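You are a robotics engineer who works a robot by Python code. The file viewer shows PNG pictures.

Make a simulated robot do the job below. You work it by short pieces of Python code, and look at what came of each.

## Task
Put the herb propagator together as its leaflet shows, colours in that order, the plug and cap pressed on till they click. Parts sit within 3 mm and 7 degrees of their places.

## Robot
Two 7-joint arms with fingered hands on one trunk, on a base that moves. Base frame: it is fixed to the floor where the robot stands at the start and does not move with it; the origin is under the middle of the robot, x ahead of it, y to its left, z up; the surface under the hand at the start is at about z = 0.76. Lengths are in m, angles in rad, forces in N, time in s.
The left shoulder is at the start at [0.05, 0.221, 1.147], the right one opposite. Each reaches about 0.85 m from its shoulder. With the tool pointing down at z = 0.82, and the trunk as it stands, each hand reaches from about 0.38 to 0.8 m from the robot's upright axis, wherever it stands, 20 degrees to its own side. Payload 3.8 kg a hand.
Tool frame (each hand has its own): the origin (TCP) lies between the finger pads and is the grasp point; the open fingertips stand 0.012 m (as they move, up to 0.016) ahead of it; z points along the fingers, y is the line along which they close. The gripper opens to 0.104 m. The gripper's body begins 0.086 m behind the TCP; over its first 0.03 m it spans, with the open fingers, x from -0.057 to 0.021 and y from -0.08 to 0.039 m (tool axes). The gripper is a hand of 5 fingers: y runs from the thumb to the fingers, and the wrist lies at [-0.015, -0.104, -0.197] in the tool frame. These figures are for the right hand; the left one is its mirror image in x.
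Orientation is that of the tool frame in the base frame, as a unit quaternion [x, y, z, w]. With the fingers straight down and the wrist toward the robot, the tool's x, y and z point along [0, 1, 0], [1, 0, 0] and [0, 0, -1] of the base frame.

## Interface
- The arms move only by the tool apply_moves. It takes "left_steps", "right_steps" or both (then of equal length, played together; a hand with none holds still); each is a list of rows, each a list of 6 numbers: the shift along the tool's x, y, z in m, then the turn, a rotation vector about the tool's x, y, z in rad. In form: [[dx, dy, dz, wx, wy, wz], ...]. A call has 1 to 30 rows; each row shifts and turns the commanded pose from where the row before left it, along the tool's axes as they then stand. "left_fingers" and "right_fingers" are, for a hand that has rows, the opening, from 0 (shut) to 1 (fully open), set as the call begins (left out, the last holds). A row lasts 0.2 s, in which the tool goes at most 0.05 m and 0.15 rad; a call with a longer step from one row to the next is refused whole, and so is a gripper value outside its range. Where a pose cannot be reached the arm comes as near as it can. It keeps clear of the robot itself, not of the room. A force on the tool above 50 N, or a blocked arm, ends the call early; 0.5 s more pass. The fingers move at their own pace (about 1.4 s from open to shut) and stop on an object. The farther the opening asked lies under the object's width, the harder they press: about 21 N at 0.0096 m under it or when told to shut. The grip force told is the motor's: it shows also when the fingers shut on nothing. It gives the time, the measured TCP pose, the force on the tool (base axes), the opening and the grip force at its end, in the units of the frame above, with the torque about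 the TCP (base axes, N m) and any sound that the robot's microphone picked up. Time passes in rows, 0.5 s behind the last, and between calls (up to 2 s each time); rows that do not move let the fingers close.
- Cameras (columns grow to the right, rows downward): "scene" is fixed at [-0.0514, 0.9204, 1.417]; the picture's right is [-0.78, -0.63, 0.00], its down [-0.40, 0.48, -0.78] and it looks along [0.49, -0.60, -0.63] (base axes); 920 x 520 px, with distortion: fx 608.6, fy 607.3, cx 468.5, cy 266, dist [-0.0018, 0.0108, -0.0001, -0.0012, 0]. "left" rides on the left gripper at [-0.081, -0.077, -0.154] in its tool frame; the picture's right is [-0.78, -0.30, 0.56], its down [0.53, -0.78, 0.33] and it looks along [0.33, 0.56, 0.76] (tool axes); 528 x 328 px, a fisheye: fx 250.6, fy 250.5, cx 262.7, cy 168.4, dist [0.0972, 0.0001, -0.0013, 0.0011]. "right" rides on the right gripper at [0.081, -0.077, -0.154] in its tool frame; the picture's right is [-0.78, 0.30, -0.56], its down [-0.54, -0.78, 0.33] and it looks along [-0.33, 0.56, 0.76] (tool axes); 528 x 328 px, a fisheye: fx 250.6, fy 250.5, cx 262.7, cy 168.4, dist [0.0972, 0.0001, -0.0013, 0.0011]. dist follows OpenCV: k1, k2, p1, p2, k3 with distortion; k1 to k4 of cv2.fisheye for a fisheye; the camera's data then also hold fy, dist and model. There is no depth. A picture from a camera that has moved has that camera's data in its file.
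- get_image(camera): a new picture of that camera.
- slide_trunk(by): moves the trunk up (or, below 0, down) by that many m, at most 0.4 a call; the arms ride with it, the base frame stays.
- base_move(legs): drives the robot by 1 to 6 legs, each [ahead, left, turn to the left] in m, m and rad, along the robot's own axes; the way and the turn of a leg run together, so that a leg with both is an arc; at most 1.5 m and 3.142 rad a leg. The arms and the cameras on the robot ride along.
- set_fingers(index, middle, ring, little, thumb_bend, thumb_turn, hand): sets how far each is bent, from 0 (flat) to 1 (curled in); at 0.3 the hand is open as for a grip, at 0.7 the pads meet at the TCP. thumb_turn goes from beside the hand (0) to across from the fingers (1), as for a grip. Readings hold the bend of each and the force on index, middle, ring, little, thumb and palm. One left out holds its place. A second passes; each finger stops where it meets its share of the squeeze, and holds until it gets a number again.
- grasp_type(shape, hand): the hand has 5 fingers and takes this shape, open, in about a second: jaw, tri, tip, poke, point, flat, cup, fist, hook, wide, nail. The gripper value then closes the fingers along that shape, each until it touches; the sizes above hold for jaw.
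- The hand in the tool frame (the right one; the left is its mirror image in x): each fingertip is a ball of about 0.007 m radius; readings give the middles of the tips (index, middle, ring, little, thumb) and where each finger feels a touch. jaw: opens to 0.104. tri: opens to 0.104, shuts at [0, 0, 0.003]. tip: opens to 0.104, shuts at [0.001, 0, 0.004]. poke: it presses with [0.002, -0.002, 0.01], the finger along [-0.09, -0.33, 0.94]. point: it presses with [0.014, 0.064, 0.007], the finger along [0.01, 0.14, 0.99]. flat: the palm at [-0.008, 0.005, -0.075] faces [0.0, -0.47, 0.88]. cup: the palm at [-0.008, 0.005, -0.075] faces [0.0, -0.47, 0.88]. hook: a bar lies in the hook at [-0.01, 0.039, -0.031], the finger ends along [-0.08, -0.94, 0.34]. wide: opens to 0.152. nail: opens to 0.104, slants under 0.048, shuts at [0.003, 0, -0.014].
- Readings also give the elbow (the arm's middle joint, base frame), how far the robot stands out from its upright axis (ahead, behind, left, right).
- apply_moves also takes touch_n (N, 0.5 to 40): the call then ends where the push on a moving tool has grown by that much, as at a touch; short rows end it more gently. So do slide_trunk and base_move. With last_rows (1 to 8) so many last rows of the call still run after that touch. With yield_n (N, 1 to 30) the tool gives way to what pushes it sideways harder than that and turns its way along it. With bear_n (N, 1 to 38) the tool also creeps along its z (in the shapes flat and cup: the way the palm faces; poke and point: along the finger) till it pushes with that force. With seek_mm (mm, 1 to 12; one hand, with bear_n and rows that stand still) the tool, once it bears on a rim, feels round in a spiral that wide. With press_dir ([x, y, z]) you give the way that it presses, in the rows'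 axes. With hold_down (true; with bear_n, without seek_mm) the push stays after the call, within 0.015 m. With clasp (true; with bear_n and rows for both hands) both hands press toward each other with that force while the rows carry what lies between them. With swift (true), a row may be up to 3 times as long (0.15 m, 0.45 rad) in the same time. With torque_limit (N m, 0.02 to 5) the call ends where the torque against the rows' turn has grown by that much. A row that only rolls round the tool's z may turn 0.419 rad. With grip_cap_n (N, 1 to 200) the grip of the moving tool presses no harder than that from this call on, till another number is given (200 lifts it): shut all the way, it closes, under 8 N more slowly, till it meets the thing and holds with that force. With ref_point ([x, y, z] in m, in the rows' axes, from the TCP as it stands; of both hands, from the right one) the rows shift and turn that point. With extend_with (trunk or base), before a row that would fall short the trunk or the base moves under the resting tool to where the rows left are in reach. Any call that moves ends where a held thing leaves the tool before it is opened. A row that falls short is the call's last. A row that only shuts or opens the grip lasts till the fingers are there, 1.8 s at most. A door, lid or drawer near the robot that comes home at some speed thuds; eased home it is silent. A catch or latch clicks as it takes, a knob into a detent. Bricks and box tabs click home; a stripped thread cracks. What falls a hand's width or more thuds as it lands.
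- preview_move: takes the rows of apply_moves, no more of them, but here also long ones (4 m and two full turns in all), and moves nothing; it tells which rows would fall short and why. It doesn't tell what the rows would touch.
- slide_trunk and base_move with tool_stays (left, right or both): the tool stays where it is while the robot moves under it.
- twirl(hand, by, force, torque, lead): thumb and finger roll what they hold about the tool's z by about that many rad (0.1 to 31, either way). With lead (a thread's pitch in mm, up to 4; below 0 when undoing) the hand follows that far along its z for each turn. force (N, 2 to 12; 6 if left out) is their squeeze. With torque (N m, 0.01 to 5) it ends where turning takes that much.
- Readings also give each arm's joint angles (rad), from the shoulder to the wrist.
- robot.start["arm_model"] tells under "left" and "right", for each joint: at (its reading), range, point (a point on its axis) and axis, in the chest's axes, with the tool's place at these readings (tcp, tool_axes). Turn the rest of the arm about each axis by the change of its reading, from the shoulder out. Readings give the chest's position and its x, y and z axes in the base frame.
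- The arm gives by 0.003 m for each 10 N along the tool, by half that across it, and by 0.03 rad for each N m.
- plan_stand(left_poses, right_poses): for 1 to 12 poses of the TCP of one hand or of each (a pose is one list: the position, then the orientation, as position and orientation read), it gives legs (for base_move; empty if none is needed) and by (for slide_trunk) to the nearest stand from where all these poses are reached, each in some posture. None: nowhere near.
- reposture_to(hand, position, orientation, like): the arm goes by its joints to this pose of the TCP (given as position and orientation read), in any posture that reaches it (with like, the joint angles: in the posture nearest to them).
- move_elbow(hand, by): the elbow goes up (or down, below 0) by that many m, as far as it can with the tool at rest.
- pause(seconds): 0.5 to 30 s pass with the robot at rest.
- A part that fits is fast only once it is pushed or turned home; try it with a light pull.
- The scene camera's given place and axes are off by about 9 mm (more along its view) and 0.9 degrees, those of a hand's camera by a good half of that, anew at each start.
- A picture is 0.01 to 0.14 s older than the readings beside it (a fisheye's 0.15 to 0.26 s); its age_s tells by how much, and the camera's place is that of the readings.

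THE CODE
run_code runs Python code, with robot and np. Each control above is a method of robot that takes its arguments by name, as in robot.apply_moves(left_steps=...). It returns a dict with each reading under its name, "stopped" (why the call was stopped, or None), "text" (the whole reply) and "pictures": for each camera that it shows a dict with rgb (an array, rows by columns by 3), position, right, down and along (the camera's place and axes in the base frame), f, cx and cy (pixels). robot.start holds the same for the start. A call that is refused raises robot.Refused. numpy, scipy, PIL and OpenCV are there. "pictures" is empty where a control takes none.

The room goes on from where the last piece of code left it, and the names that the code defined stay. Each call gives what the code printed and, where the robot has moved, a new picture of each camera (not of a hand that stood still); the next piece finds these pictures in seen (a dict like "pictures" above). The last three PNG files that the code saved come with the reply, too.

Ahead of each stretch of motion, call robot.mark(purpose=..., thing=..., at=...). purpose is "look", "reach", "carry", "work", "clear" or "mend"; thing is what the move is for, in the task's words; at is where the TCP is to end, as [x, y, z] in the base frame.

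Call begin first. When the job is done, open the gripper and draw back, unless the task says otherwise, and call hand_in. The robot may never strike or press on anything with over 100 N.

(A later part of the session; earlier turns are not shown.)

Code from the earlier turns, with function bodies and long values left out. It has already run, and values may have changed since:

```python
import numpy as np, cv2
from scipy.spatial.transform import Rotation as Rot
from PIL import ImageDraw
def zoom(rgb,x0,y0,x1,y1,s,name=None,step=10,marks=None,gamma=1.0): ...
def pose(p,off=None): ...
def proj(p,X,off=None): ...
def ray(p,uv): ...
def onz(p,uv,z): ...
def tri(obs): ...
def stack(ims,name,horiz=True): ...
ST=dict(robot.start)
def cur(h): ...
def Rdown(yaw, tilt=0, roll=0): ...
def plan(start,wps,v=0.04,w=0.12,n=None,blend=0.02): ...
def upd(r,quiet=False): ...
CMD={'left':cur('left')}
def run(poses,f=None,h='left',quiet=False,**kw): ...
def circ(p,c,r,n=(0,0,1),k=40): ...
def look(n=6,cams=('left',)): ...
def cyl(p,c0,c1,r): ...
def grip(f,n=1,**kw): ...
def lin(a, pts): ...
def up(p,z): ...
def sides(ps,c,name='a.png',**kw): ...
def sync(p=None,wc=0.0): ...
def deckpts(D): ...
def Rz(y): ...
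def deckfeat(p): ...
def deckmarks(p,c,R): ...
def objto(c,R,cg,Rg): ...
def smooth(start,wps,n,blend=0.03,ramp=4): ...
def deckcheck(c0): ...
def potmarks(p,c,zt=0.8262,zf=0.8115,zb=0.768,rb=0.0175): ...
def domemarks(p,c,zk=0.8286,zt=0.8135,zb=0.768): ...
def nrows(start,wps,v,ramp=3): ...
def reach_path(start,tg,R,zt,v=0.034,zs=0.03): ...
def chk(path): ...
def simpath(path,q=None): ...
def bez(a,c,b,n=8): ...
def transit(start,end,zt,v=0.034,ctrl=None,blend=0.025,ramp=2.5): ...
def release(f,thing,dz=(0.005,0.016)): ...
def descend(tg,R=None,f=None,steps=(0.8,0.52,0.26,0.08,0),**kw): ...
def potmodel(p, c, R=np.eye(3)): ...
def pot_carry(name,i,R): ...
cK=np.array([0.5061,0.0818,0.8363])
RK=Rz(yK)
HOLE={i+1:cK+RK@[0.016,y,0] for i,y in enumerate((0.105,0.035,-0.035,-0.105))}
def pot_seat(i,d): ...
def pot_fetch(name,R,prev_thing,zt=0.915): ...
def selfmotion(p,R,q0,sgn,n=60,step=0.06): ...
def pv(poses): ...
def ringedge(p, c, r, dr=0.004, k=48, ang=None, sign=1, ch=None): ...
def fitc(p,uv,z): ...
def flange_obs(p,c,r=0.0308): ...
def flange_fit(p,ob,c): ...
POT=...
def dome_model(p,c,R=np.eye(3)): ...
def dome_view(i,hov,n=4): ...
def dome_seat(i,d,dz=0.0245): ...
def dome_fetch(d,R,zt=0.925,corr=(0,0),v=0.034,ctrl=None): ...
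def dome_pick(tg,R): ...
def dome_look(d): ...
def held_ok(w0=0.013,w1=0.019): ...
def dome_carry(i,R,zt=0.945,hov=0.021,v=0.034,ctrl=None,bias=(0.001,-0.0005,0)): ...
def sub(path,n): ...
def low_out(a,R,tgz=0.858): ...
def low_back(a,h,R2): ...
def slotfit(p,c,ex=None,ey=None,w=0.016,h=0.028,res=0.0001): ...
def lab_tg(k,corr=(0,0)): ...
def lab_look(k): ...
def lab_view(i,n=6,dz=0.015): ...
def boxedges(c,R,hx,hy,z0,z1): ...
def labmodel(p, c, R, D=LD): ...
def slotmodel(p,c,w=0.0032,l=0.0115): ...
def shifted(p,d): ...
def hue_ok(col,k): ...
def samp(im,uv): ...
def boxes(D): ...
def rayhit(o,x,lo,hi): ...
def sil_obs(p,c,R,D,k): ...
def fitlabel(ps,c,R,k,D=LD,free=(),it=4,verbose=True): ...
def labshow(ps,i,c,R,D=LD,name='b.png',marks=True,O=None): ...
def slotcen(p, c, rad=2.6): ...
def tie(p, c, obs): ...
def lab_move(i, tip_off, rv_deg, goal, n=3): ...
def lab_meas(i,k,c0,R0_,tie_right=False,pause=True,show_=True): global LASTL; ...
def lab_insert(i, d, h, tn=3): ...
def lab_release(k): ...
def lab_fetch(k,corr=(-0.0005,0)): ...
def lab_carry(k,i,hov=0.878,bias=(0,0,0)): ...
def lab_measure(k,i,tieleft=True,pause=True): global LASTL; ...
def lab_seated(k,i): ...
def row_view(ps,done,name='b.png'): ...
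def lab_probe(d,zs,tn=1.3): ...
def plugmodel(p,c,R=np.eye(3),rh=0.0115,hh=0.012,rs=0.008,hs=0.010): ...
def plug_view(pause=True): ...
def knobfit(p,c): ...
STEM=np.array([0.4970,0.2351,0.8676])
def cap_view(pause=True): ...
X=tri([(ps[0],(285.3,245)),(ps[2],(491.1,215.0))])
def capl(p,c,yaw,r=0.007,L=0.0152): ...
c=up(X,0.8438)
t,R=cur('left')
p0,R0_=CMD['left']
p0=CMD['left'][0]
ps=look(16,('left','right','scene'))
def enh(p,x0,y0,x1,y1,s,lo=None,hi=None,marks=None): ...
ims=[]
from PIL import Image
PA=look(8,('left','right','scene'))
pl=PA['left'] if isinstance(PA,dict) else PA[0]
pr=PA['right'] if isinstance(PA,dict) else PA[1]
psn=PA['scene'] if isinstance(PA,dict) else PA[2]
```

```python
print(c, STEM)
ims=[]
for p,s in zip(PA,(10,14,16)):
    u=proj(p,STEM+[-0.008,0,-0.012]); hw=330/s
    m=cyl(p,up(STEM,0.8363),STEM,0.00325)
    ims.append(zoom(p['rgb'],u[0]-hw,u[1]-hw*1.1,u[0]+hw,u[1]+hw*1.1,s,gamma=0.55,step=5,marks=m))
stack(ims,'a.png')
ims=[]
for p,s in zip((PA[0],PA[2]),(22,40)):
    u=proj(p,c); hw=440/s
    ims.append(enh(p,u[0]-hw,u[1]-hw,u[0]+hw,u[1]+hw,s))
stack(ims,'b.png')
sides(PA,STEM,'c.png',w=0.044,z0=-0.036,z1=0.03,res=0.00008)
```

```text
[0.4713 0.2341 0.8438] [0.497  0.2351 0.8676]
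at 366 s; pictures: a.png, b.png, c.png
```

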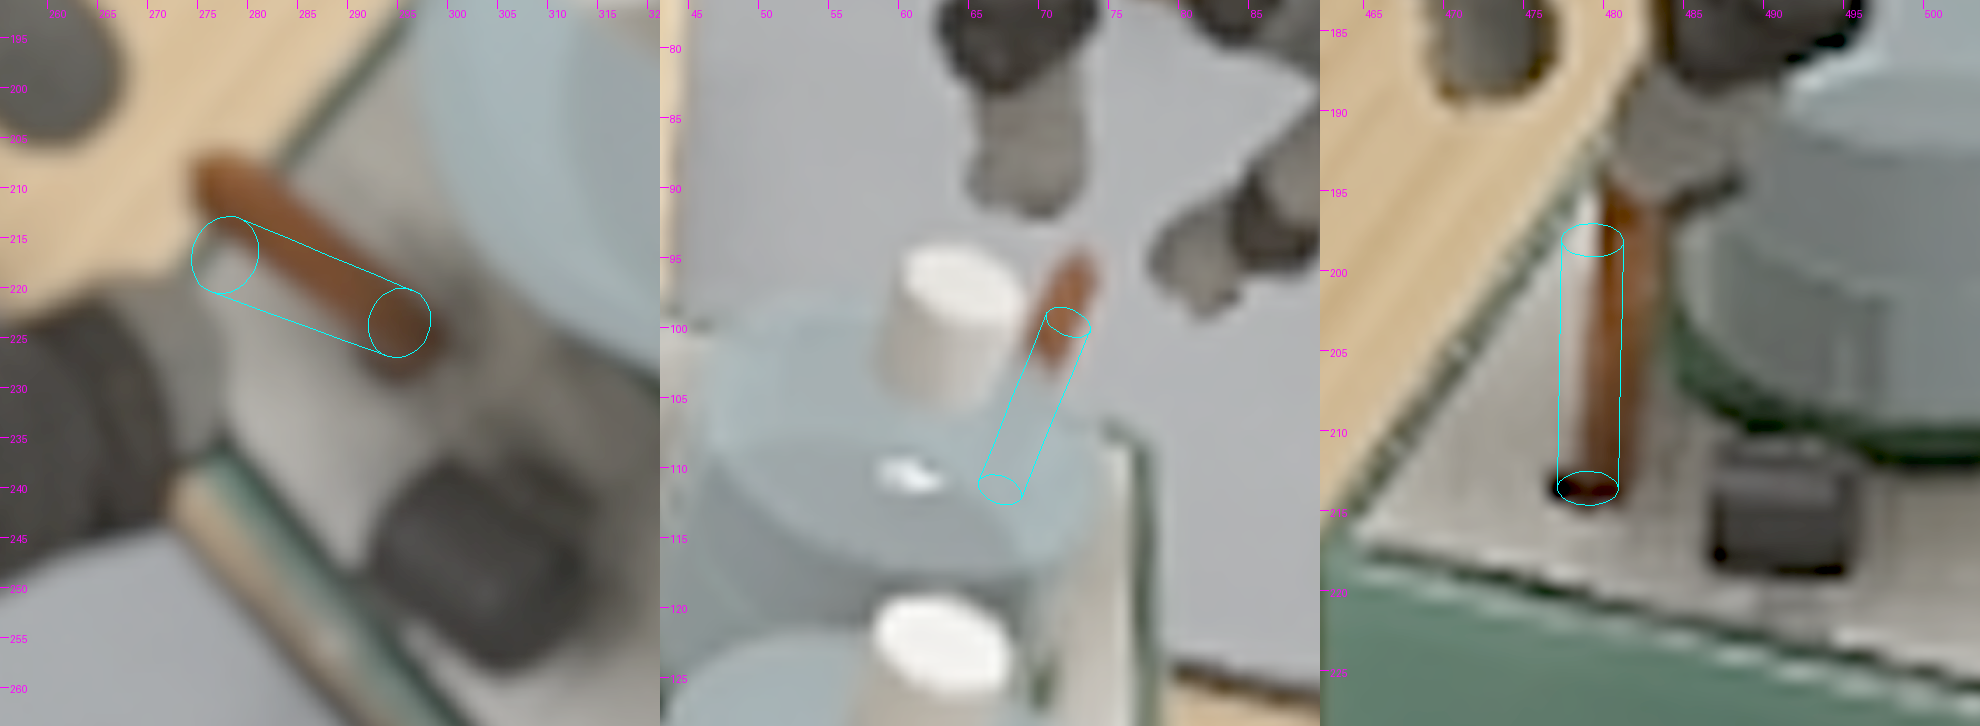

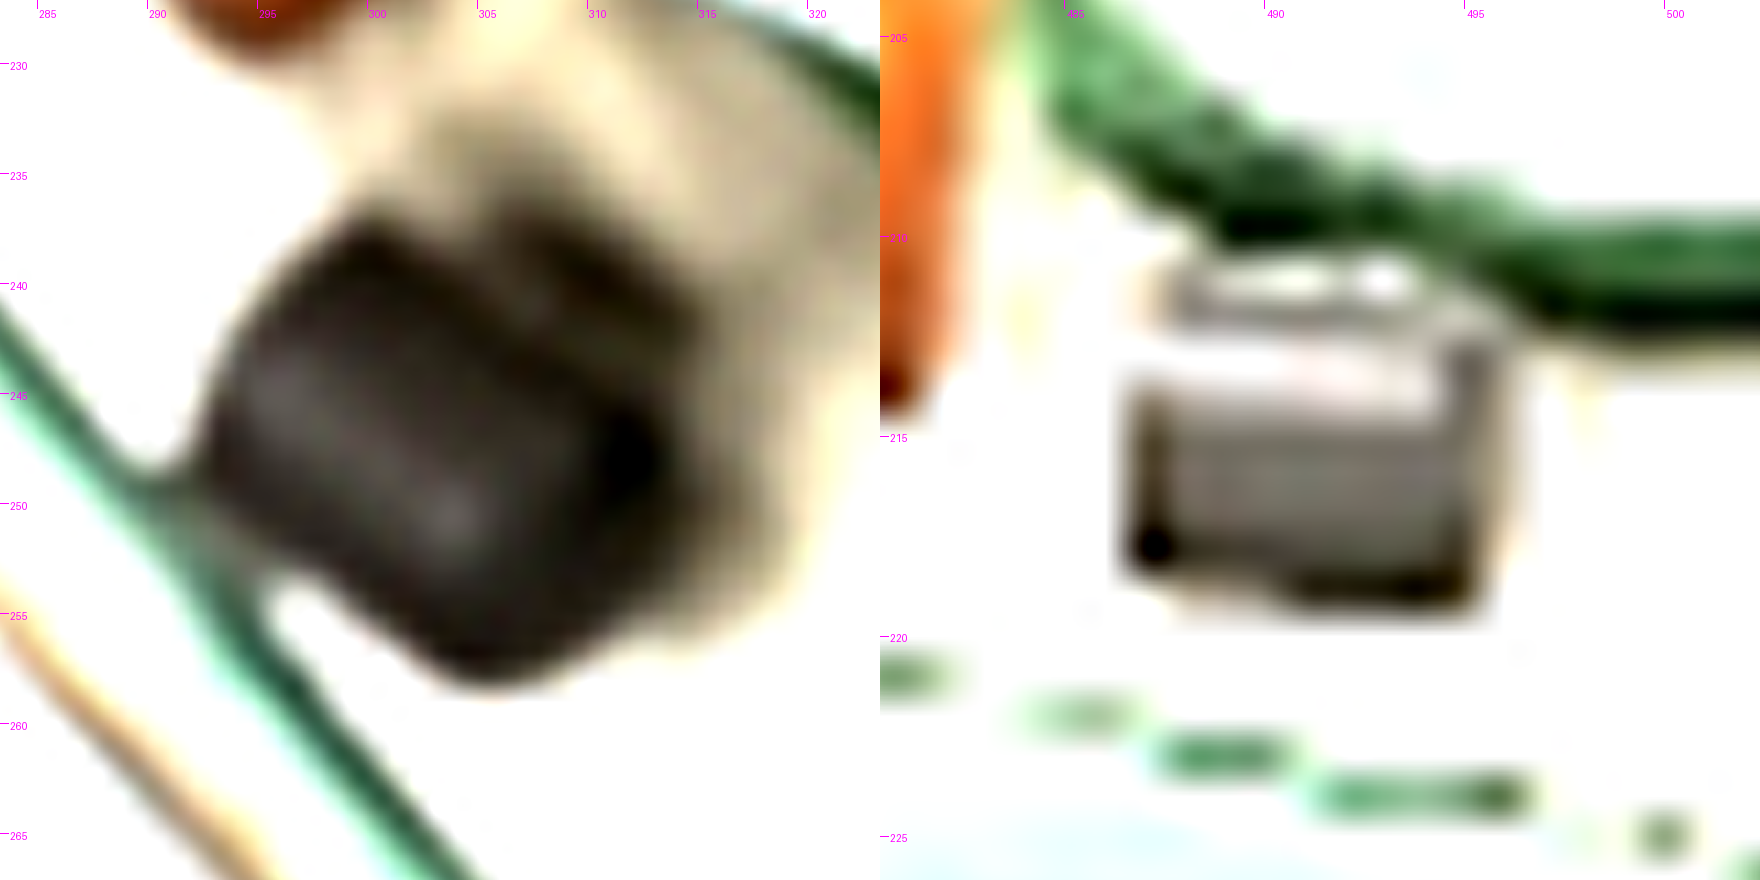

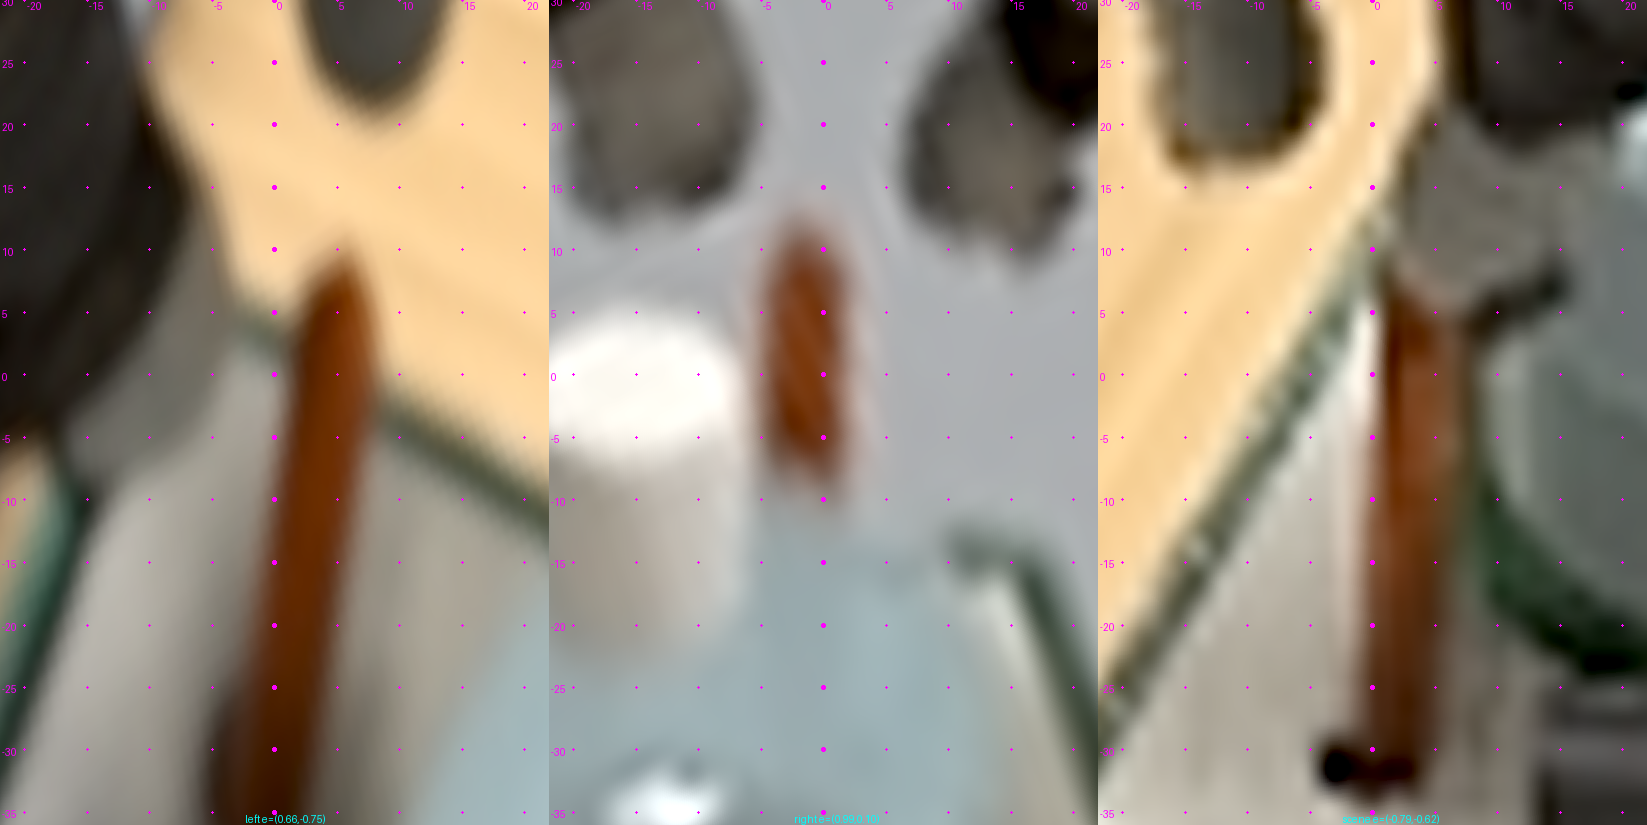

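```python
from scipy.optimize import least_squares
from scipy.ndimage import map_coordinates
def stem_centres(p,zs,c0=STEM,w=0.012):
    t=pose(p)[1]; d=(c0-t); d[2]=0; d/=np.linalg.norm(d); e=np.array([d[1],-d[0],0])
    im=p['rgb'].astype(float); sat=(im[...,0]-im[...,2])/(im.sum(2)+30)+ (im[...,0]-im[...,1])/(im.sum(2)+30)*2
    out=[]
    us=np.linspace(-w,w,241)
    for z in zs:
        X=up(c0,z)+us[:,None]*e; uv=proj(p,X); s=map_coordinates(sat,[uv[:,1],uv[:,0]],order=3)
        k=s.argmax(); th=s.max()*0.72; i=k;j=k
        while i>0 and s[i]>th: i-=1
        while j<240 and s[j]>th: j+=1
        m=(us[i]+us[j])/2; out.append((z,m,us[j]-us[i],s.max(),proj(p,up(c0,z)+m*e)))
    return out
SC={}
for p,zs in zip(PA,(np.arange(0.838,0.872,0.003),np.arange(0.862,0.877,0.003),np.arange(0.841,0.872,0.003))):
    o=stem_centres(p,zs); SC[p['cam']]=o
    print(p['cam'],pose(p)[1]); print(np.array([[z*1000,m*1000,w*1000,s] for z,m,w,s,_ in o]).round(2))
def res(x):
    r=[]
    a=np.array([x[0],x[1],0.8363]); d=np.array([x[2],x[3],1.]); d/=np.linalg.norm(d)
    for p in PA:
        for z,m,w,s,uv in SC[p['cam']]:
            t,dd=ray(p,uv); n=np.cross(dd,d); n/=np.linalg.norm(n); r.append((a-t)@n*1000)
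    return np.array(r)
f=least_squares(res,[0.496,0.234,0,-0.1]); print(f.x,np.degrees(np.arctan(f.x[2:])),res(f.x).round(1))
print(tri([(PA[0],(275.8,208.3)),(PA[1],(73.0,95.2))]))
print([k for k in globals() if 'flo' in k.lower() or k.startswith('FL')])
```

```text
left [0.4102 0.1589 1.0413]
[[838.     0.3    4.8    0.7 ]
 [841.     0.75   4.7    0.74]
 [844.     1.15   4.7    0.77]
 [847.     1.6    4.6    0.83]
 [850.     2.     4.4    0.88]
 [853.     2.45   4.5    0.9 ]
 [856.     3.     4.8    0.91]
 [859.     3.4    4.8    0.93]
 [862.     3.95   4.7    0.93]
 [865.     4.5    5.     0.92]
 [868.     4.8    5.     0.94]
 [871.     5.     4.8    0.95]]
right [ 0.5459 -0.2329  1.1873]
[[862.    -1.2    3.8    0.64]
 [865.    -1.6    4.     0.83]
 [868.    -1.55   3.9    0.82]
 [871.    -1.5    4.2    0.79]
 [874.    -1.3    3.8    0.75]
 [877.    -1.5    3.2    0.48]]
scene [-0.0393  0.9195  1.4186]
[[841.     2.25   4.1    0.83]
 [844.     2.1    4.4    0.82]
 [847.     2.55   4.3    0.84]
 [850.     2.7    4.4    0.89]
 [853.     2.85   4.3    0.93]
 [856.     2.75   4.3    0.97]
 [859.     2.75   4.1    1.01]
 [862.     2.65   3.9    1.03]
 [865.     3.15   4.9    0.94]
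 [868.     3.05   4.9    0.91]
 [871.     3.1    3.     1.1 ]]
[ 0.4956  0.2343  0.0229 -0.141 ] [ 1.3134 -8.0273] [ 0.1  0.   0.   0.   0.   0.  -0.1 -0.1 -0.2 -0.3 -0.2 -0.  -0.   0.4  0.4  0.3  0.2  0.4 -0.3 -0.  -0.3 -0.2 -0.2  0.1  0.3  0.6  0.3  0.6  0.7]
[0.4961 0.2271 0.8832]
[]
at 366 s; pictures: none, as the robot has not moved
```

```python
pl=look(40,('left',))
u=proj(pl,c); s=24; hw=20
a_=np.array([np.cos(np.radians(34)),np.sin(np.radians(34)),0])
g=pl['rgb'].astype(float).mean(2)
print(pl['rgb'].dtype)
print(g[242:260,302:318].round(0).astype(int))
i1=enh(pl,u[0]-hw,u[1]-hw,u[0]+hw,u[1]+hw,s,lo=8,hi=40)
i2=enh(pl,u[0]-hw,u[1]-hw,u[0]+hw,u[1]+hw,s,lo=8,hi=80,marks=capl(pl,c,34)+[circ(pl,c-a_*0.0076,0.0036,a_)])
stack([i1,i2],'a.png')
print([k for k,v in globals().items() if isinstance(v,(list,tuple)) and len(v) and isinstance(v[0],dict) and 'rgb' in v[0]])
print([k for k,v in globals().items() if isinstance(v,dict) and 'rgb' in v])
```

```text
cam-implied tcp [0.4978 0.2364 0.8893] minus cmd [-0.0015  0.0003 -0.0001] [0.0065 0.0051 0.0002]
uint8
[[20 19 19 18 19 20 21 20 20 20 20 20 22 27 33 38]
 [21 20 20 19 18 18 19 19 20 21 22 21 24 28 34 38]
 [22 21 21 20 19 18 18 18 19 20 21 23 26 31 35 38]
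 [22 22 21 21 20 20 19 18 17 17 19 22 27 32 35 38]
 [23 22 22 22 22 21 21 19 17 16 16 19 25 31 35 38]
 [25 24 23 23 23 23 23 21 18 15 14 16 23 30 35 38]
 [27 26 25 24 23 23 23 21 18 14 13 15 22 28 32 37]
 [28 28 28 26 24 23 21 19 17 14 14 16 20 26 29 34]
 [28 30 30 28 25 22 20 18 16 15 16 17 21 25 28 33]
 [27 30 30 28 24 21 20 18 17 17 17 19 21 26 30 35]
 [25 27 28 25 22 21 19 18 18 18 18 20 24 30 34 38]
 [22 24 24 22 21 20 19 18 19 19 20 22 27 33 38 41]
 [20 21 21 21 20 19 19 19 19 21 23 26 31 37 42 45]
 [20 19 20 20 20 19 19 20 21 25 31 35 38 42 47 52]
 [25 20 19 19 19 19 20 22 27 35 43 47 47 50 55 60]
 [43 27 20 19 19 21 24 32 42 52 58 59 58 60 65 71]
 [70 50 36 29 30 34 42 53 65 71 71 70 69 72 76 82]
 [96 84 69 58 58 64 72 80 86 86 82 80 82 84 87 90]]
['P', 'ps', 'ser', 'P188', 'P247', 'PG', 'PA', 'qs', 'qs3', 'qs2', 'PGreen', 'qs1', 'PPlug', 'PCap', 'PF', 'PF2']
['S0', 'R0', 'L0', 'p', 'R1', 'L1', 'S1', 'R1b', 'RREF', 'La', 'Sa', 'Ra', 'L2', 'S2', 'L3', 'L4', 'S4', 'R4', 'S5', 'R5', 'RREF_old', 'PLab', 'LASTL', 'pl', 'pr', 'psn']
at 366 s; pictures: a.png
```

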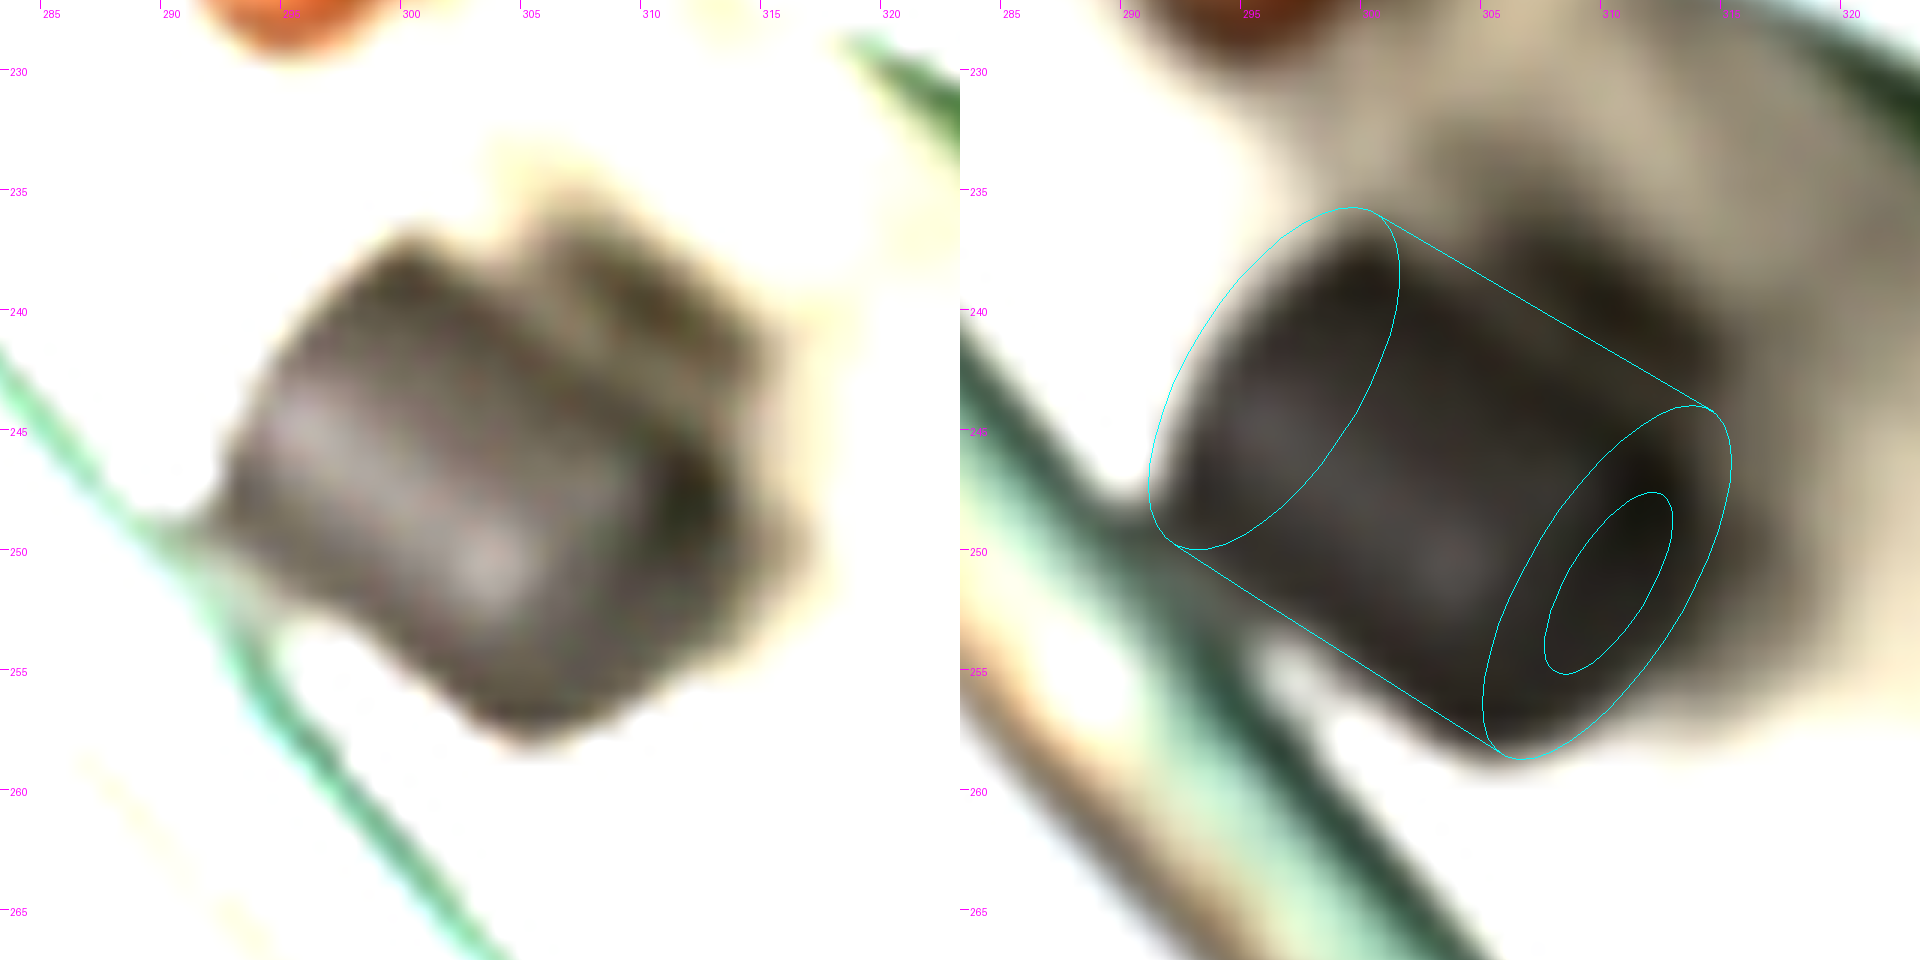

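```python
print(POT, HOLE)
for q in [(0.4964-0.016,0.230),(0.5124,0.228),(0.4964,0.2291)]:
    print(q,np.linalg.norm(np.array(q)-POT[1][:2]))
for n,uv in dict(mat1=(372.5,243.5),mat2=(565,282.5),mat3=(215,454),bar1a=(317,318),bar1b=(391,335),bar2a=(266,386),bar2b=(347,408),ring1=(394.5,263),ring2=(457.5,273),rack_a=(467,319),rack_b=(491,268),leaf1=(239,377),leaf2=(380,220)).items():
    print(n,onz(PA[2],np.array(uv,float),0.770))
```

```text
{1: array([0.4889, 0.186 , 0.8363]), 2: array([0.51  , 0.1191, 0.8363]), 3: array([0.5319, 0.0541, 0.8363]), 4: array([ 0.554 , -0.0138,  0.8363])} {1: array([0.4888, 0.1866, 0.8363]), 2: array([0.5105, 0.12  , 0.8363]), 3: array([0.5322, 0.0535, 0.8363]), 4: array([ 0.5538, -0.0131,  0.8363])}
(0.4804, 0.23) 0.044819152356892204
(0.5124, 0.228) 0.048146466901110185
(0.4964, 0.2291) 0.043761070833140986
mat1 [0.6442 0.3535 0.77  ]
mat2 [0.3218 0.2255 0.77  ]
mat3 [0.4762 0.7769 0.77  ]
bar1a [0.5694 0.5411 0.77  ]
bar1b [0.4561 0.4946 0.77  ]
bar2a [0.5176 0.6723 0.77  ]
bar2b [0.4046 0.6271 0.77  ]
ring1 [0.5744 0.3683 0.77  ]
ring2 [0.4741 0.32   0.77  ]
rack_a [0.3909 0.3958 0.77  ]
rack_b [0.4391 0.2735 0.77  ]
leaf1 [0.5596 0.6863 0.77  ]
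leaf2 [0.6874 0.2931 0.77  ]
at 366 s; pictures: none, as the robot has not moved
```

```python
PM=np.array([-0.001,0,0.0035])
Rs0=Rdown(-3,2,3)
sp0=np.array([0.4963,0.2293,0.872])
tg=sp0-Rs0@PM
print(tg)
robot.mark(purpose='mend',thing='float',at=tg.tolist())
p0,R0_=CMD['left']
Rm=Rot.from_matrix([R0_,Rs0]).mean().as_matrix()
path=[CMD['left'],(np.array([0.4982,0.2361,0.8894]),R0_),(np.array([0.4968,0.2345,0.8885]),R0_),(np.array([0.4963,0.2315,0.884]),Rm),(tg+[0,0.0003,0.003],Rs0),(tg,Rs0)]
r=run(path,f=0.17,grip_cap_n=4,touch_n=3)
upd(robot.pause(seconds=0.5),True)
ps=look(8,('left','right','scene'))
sides(ps,STEM,'a.png',w=0.05,z0=-0.036,z1=0.03,res=0.00008)
```

```text
[0.4962 0.2301 0.8755]
t 367.9 stop: None | pos [0.4953 0.2288 0.8747] zax [ 0.03   0.05  -0.998] yaw -3.0 F [-0.6, 0.2, -0.2] M [0.04, 0.02, -0.01] open 0.0168 grip 0.0 ff [0.0, 0.0, 0.0, 0.1, 0.1, 0.0]
    {"left joints allow a turn about the tool's z of": [0.524, -2.793]}
    cmd [0.4962 0.2301 0.8755] meas-cmd [-0.0009 -0.0013 -0.0008] [-0.0003  0.008  -0.0007]
cam-implied tcp [0.4957 0.2296 0.8751] minus cmd [-0.0005 -0.0005 -0.0004] [-0.0005  0.0088 -0.0027]
at 368 s; pictures: scene, left, a.png
```

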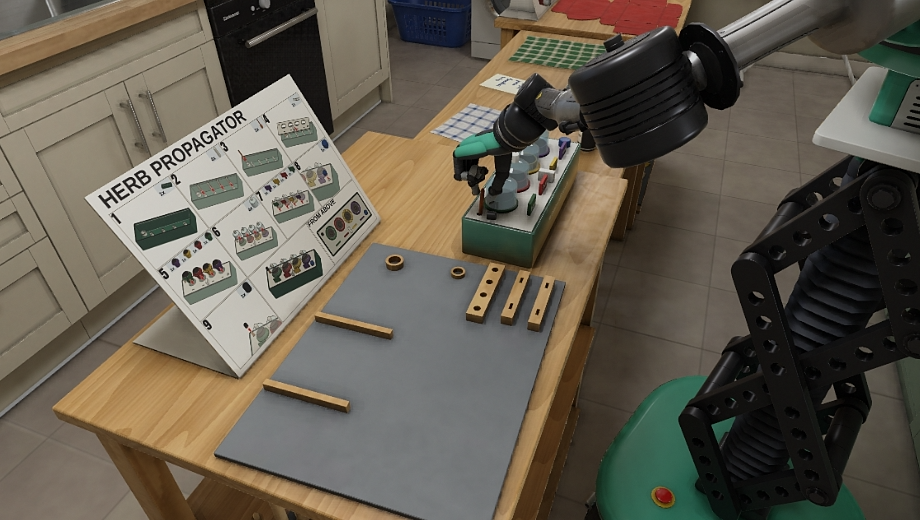

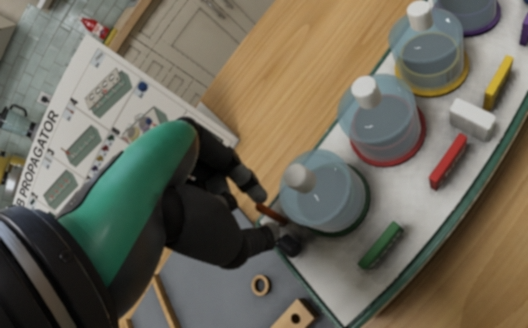

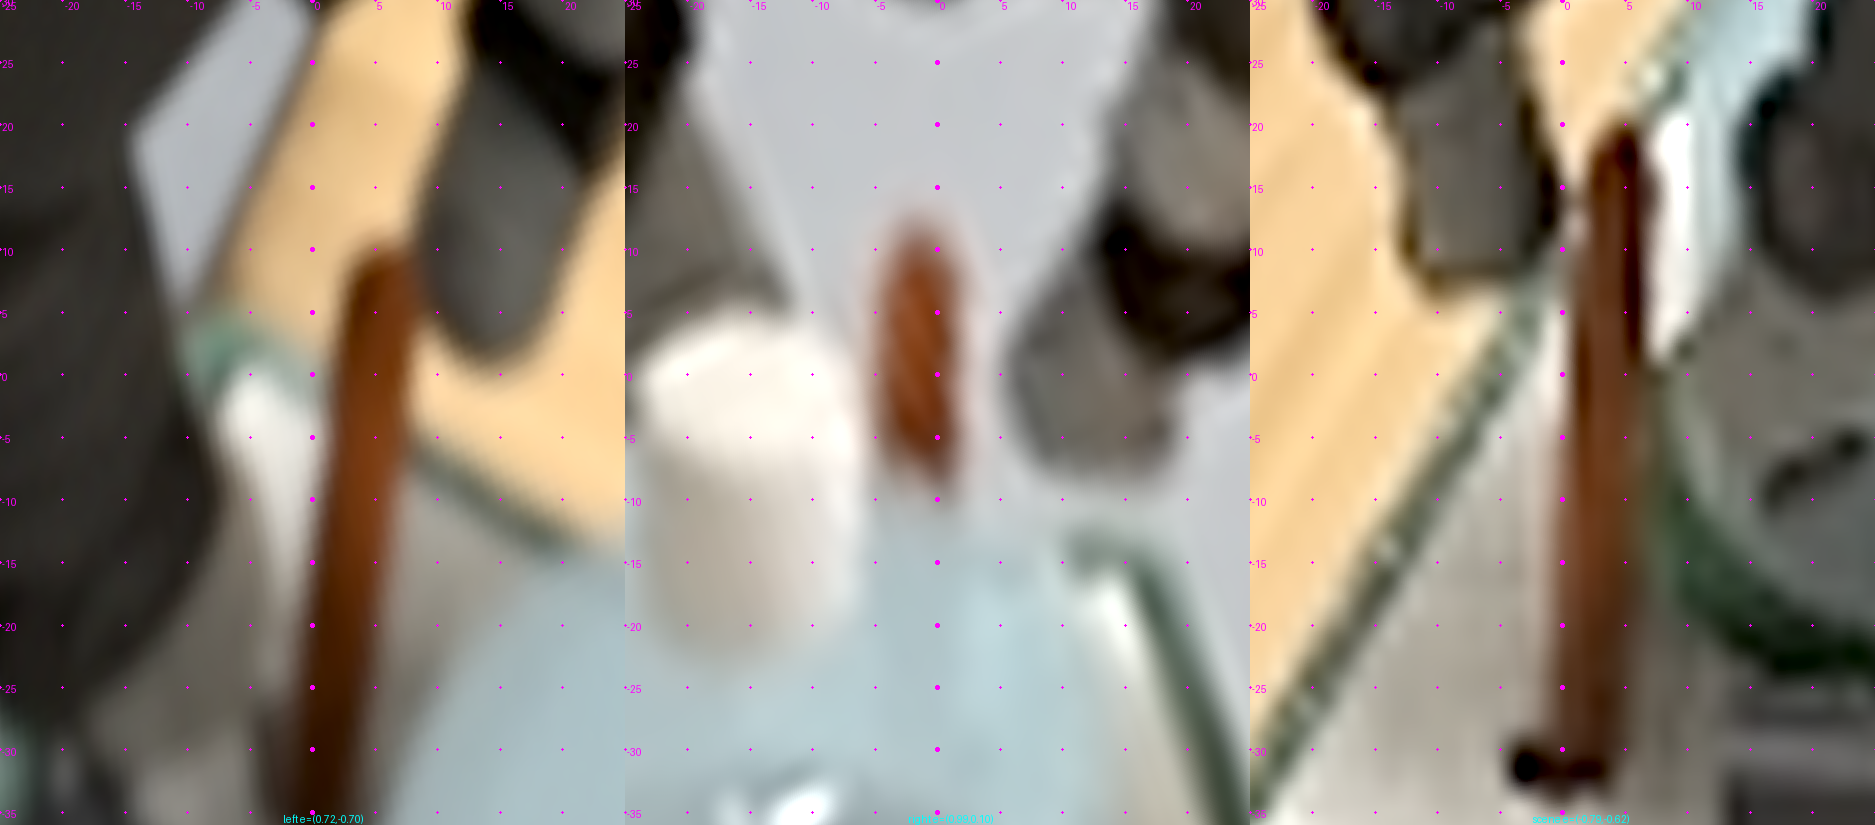

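```python
r=grip(0.0,n=2,grip_cap_n=4)
print(ST['left_touch'],ST['left_fingertips'][0],ST['left_fingertips'][4])
T=ST['left_touch']; assert T[0] is not None and T[4] is not None
Rs1=Rdown(-3,3,-5)
sp1=np.array([0.4963,0.2351,0.8742]); tg1=sp1-Rs1@PM
robot.mark(purpose='mend',thing='float',at=tg1.tolist())
st=CMD['left']
path=[st,(st[0]+[0,0,0.0015],st[1])]+plan((st[0]+[0,0,0.0015],st[1]),[(tg1,Rs1)],n=3)[1:]
r=run(path,touch_n=3)
upd(robot.pause(seconds=0.5),True)
ps=look(8,('left','right','scene'))
sides(ps,STEM,'a.png',w=0.05,z0=-0.036,z1=0.03,res=0.00008); print(ST['left_touch'],ST['left_mean force'])
```

```text
t 369.7 stop: None | pos [0.4955 0.2289 0.8749] zax [ 0.03   0.05  -0.998] yaw -3.0 F [-0.1, 0.2, 1.0] M [0.02, 0.03, 0.0] open 0.0011 grip 4.0 ff [4.3, 0.0, 0.1, 0.0, 4.3, 0.0]
    {'left_mean force': [-0.04, 0.07, 0.17], 'left_touch': [[-0.0011, 0.0043, 0.0041], None, None, None, [-0.0009, -0.0027, 0.0027]], "left joints allow a turn about the tool's z of": [0.524, -2.793]}
    cmd [0.4962 0.2301 0.8755] meas-cmd [-0.0007 -0.0012 -0.0006] [-0.0003  0.008  -0.0007]
[[-0.0011, 0.0043, 0.0041], None, None, None, [-0.0009, -0.0027, 0.0027]] [-0.0011, 0.0093, 0.0041] [-0.0004, -0.0083, 0.0026]
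t 370.9 stop: None | pos [0.4952 0.2353 0.8764] zax [ 0.042 -0.087 -0.995] yaw -2.8 F [-0.6, 0.9, -1.0] M [0.0, 0.04, -0.01] open 0.0011 grip 4.3 ff [4.4, 0.0, 0.0, 0.0, 4.5, 0.1]
    {'left_touch': [[-0.0011, 0.0033, 0.0036], None, None, None, [-0.0014, -0.0027, 0.0033]], "left joints allow a turn about the tool's z of": [0.349, -2.967]}
    cmd [0.4962 0.2364 0.8776] meas-cmd [-0.001  -0.0011 -0.0012] [0.0024 0.0063 0.0034]
cam-implied tcp [0.4954 0.235  0.8758] minus cmd [-0.0008 -0.0014 -0.0018] [0.0017 0.0075 0.0039]
[[-0.001, 0.0034, 0.0035], None, None, None, [-0.0011, -0.0035, 0.0031]] [-0.1, 0.1, -0.19]
at 371 s; pictures: scene, left, a.png
```

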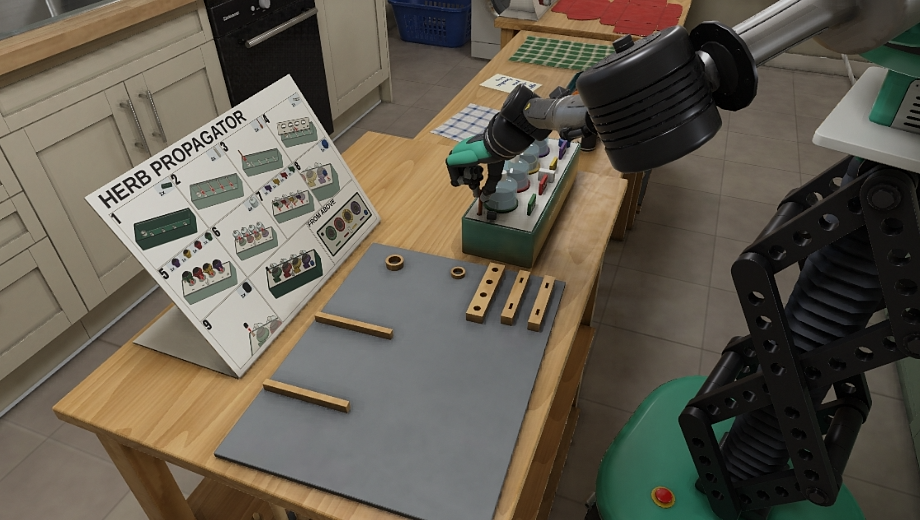

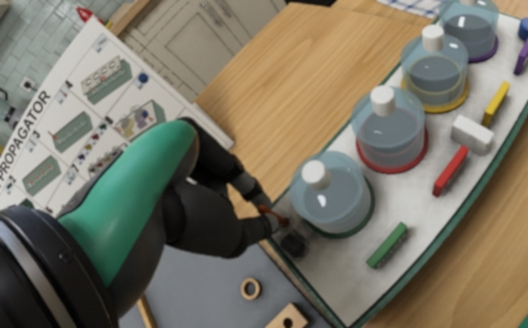

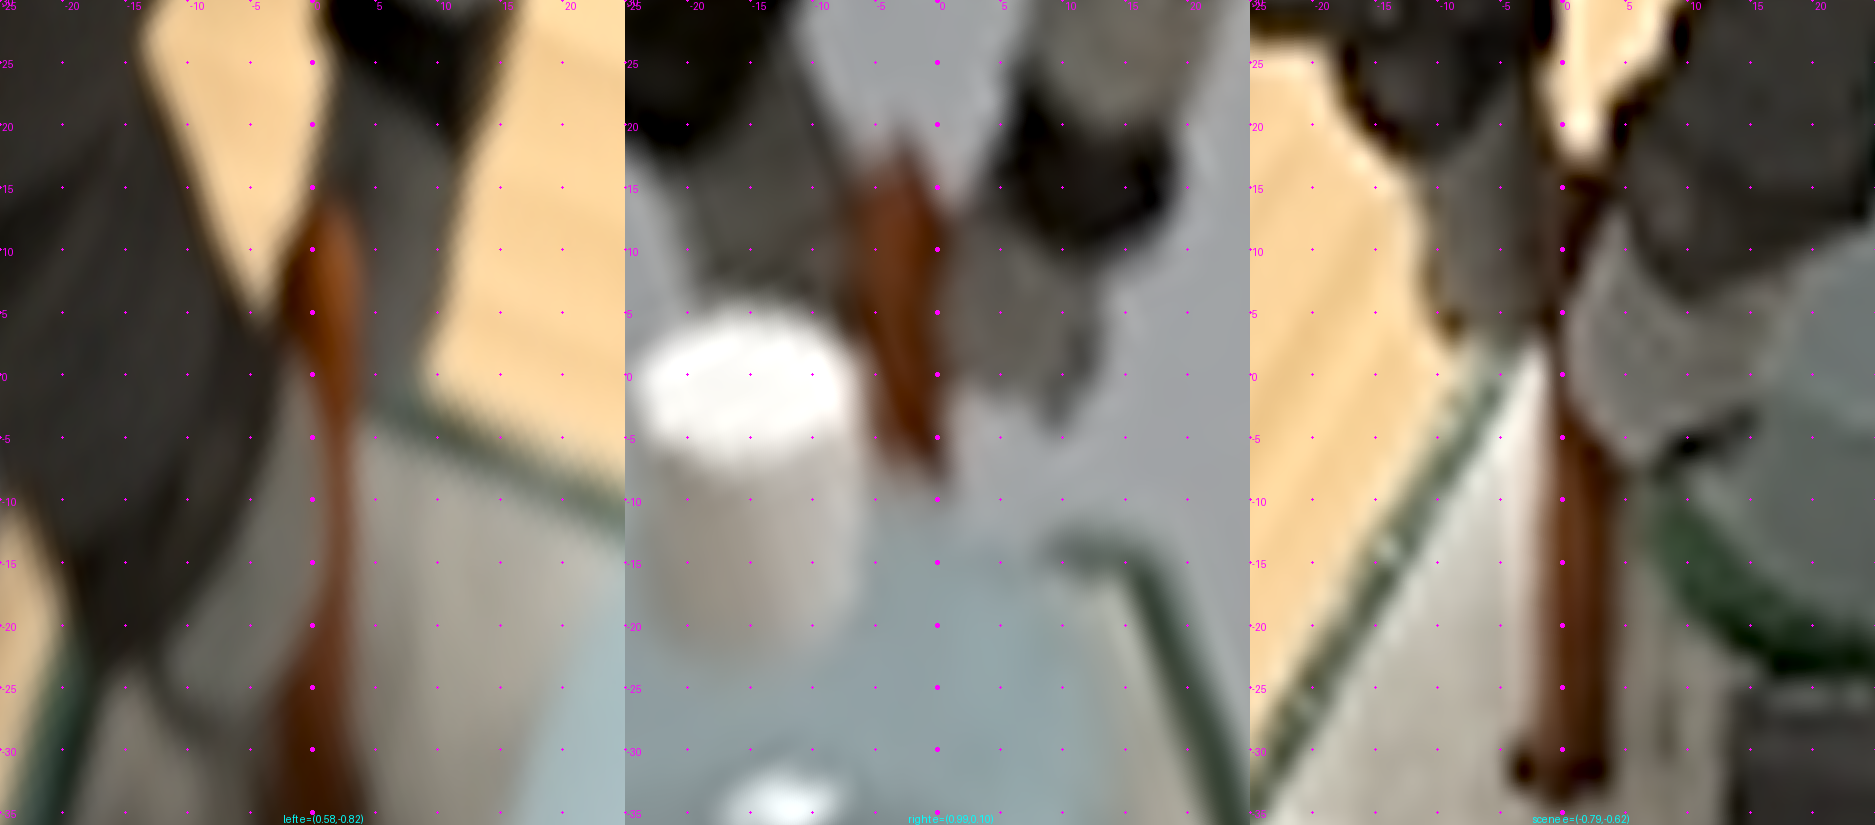

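```python
st=CMD['left']; d=np.array([0.0006,0.0005,0])
robot.mark(purpose='mend',thing='float',at=(st[0]+d+[0,0,-0.017]).tolist())
r=run(lin(st,[st[0]+d+[0,0,-z] for z in (0.003,0.007,0.011,0.0135,0.0155,0.0175,0.019)]),touch_n=1.8)
upd(robot.pause(seconds=0.5),True); print(ST['left_position'],ST['left_touch'],ST['left_mean force'])
ps=look(8,('left','right','scene'))
sides(ps,STEM,'a.png',w=0.05,z0=-0.036,z1=0.03,res=0.00008)
```

```text
t 372.4 stop: stopped in row 2 (left hand): the force on the tool changed by as much as was asked; the commanded pose now lies on the row's line, as far along as the tool got | pos [0.4963 0.2356 0.8738] zax [ 0.042 -0.087 -0.995] yaw -2.8 F [0.9, -0.4, -0.2] M [0.0, 0.06, -0.02] open 0.0014 grip 4.3 ff [4.4, 0.1, 0.0, 0.1, 4.4, 0.0]
    {'left_touch': [[-0.0014, 0.0029, 0.004], None, None, None, [0.0002, -0.004, 0.0026]], "left joints allow a turn about the tool's z of": [0.349, -2.967], 'stopped in row 2 (left hand)': "the force on the tool changed by as much as was asked; the commanded pose now lies on the row's line, as far along as the tool got"}
    cmd [0.4963 0.2356 0.8738] meas-cmd [0. 0. 0.] [0. 0. 0.]
[0.4962, 0.2353, 0.8743] [[-0.0007, 0.003, 0.0038], None, None, None, [-0.0001, -0.0039, 0.0035]] [0.32, 0.49, -0.34]
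cam-implied tcp [0.496  0.2365 0.8748] minus cmd [-0.0003  0.0009  0.001 ] [ 0.0005  0.0004 -0.    ]
at 373 s; pictures: scene, a.png
```

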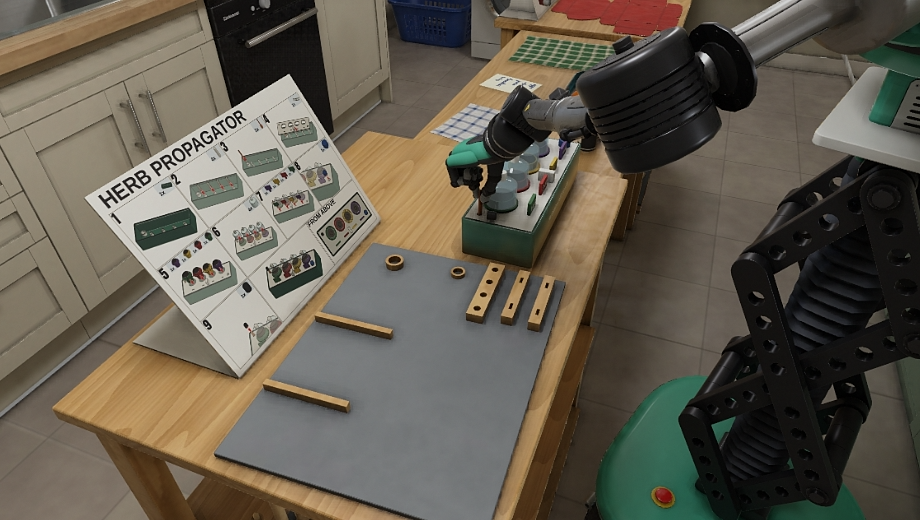

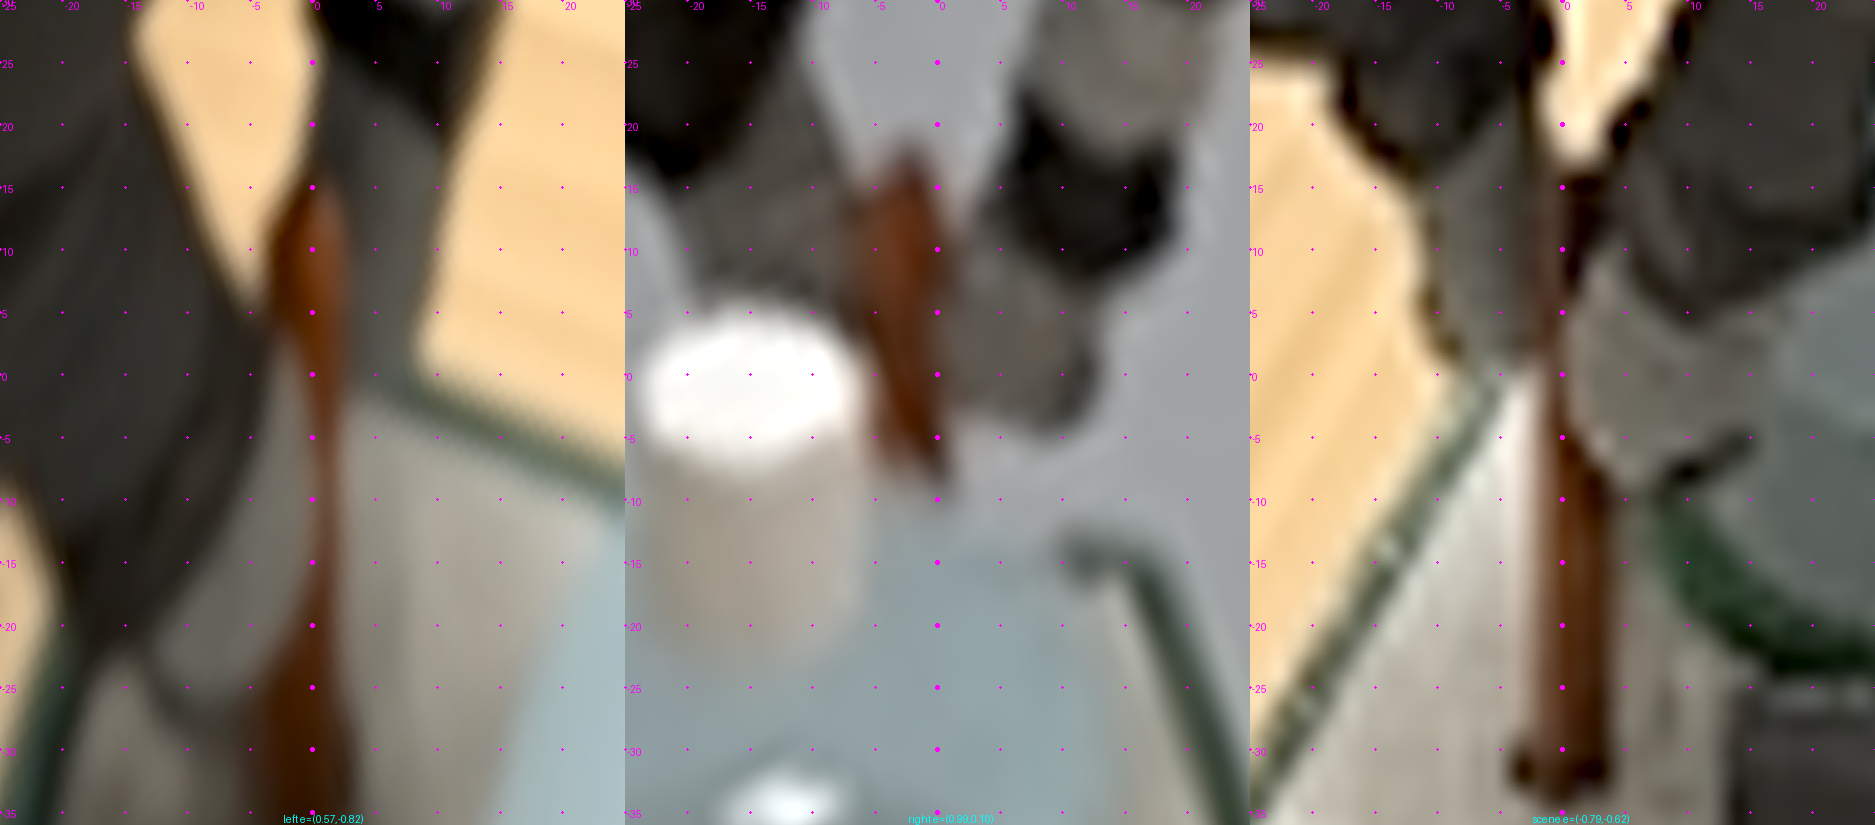

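```python
ps=look(20,('left','right','scene'))
for p,zs in zip(ps,(np.r_[0.834,0.837,0.840,0.876,0.879],np.arange(0.861,0.885,0.003),np.r_[np.arange(0.839,0.858,0.002),0.880,0.882])):
    o=stem_centres(p,zs); SC[p['cam']]=o
    print(p['cam'],pose(p)[1]); print(np.array([[z*1000,m*1000,w*1000,s] for z,m,w,s,_ in o]).round(2))
ims=[]
for nm in ['L1','La','L2','L3','L4','R1','Ra','R4','R5','S1','S2','S4','S5']:
    p=globals()[nm]
    u=proj(p,np.array([0.4957,0.2353,0.79]))
    print(nm,u.round(0))
    if 0<u[0]<p['rgb'].shape[1] and 0<u[1]<p['rgb'].shape[0]:
        im=zoom(p['rgb'],u[0]-30,u[1]-35,u[0]+30,u[1]+25,6,gamma=0.6); ImageDraw.Draw(im).text((100,30),nm,fill=(255,255,0)); ims.append(im)
stack([stack(ims[:5],'t.png'),stack(ims[5:10],'t.png')]+([stack(ims[10:],'t.png')] if ims[10:] else []),'a.png',horiz=False)
zoom(PA[2]['rgb'],120,110,300,260,9,'b.png')
```

```text
cam-implied tcp [0.496  0.2365 0.8748] minus cmd [-0.0003  0.0009  0.001 ] [ 0.0005  0.0004 -0.    ]
left [0.4071 0.1722 1.0321]
[[834.    -0.8    5.2    0.59]
 [837.    -0.95   5.7    0.66]
 [840.    -1.15   4.9    0.72]
 [876.    -0.9    4.6    0.99]
 [879.    -1.25   3.3    1.02]]
right [ 0.546  -0.2329  1.1873]
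[[861.    -2.1    5.     0.33]
 [864.    -2.2    3.8    0.72]
 [867.    -2.45   3.5    0.69]
 [870.    -3.05   3.9    0.65]
 [873.    -3.25   4.9    0.66]
 [876.    -2.75   5.3    0.73]
 [879.    -2.8    4.6    0.74]
 [882.    -2.7    4.     0.56]
 [885.    -2.2    2.8    0.18]]
scene [-0.0393  0.9195  1.4186]
[[839.     1.3    3.4    0.86]
 [841.     1.35   3.3    0.93]
 [843.     1.1    4.4    0.83]
 [845.     1.2    4.2    0.89]
 [847.     1.3    4.2    0.91]
 [849.     1.25   4.3    0.89]
 [851.     1.35   4.7    0.85]
 [853.     1.3    4.8    0.8 ]
 [855.     1.3    4.6    0.87]
 [857.     1.55   3.9    1.04]
 [880.     1.25   2.9    0.7 ]
 [882.     1.2    2.6    0.78]]
L1 [339. 144.]
La [389. -32.]
L2 [398.  99.]
L3 [470. 289.]
L4 [649. 106.]
R1 [85. 75.]
Ra [85. 75.]
R4 [85. 75.]
R5 [85. 75.]
S1 [479. 236.]
S2 [479. 235.]
S4 [479. 236.]
S5 [479. 236.]
at 373 s; pictures: t.png, a.png, b.png
```

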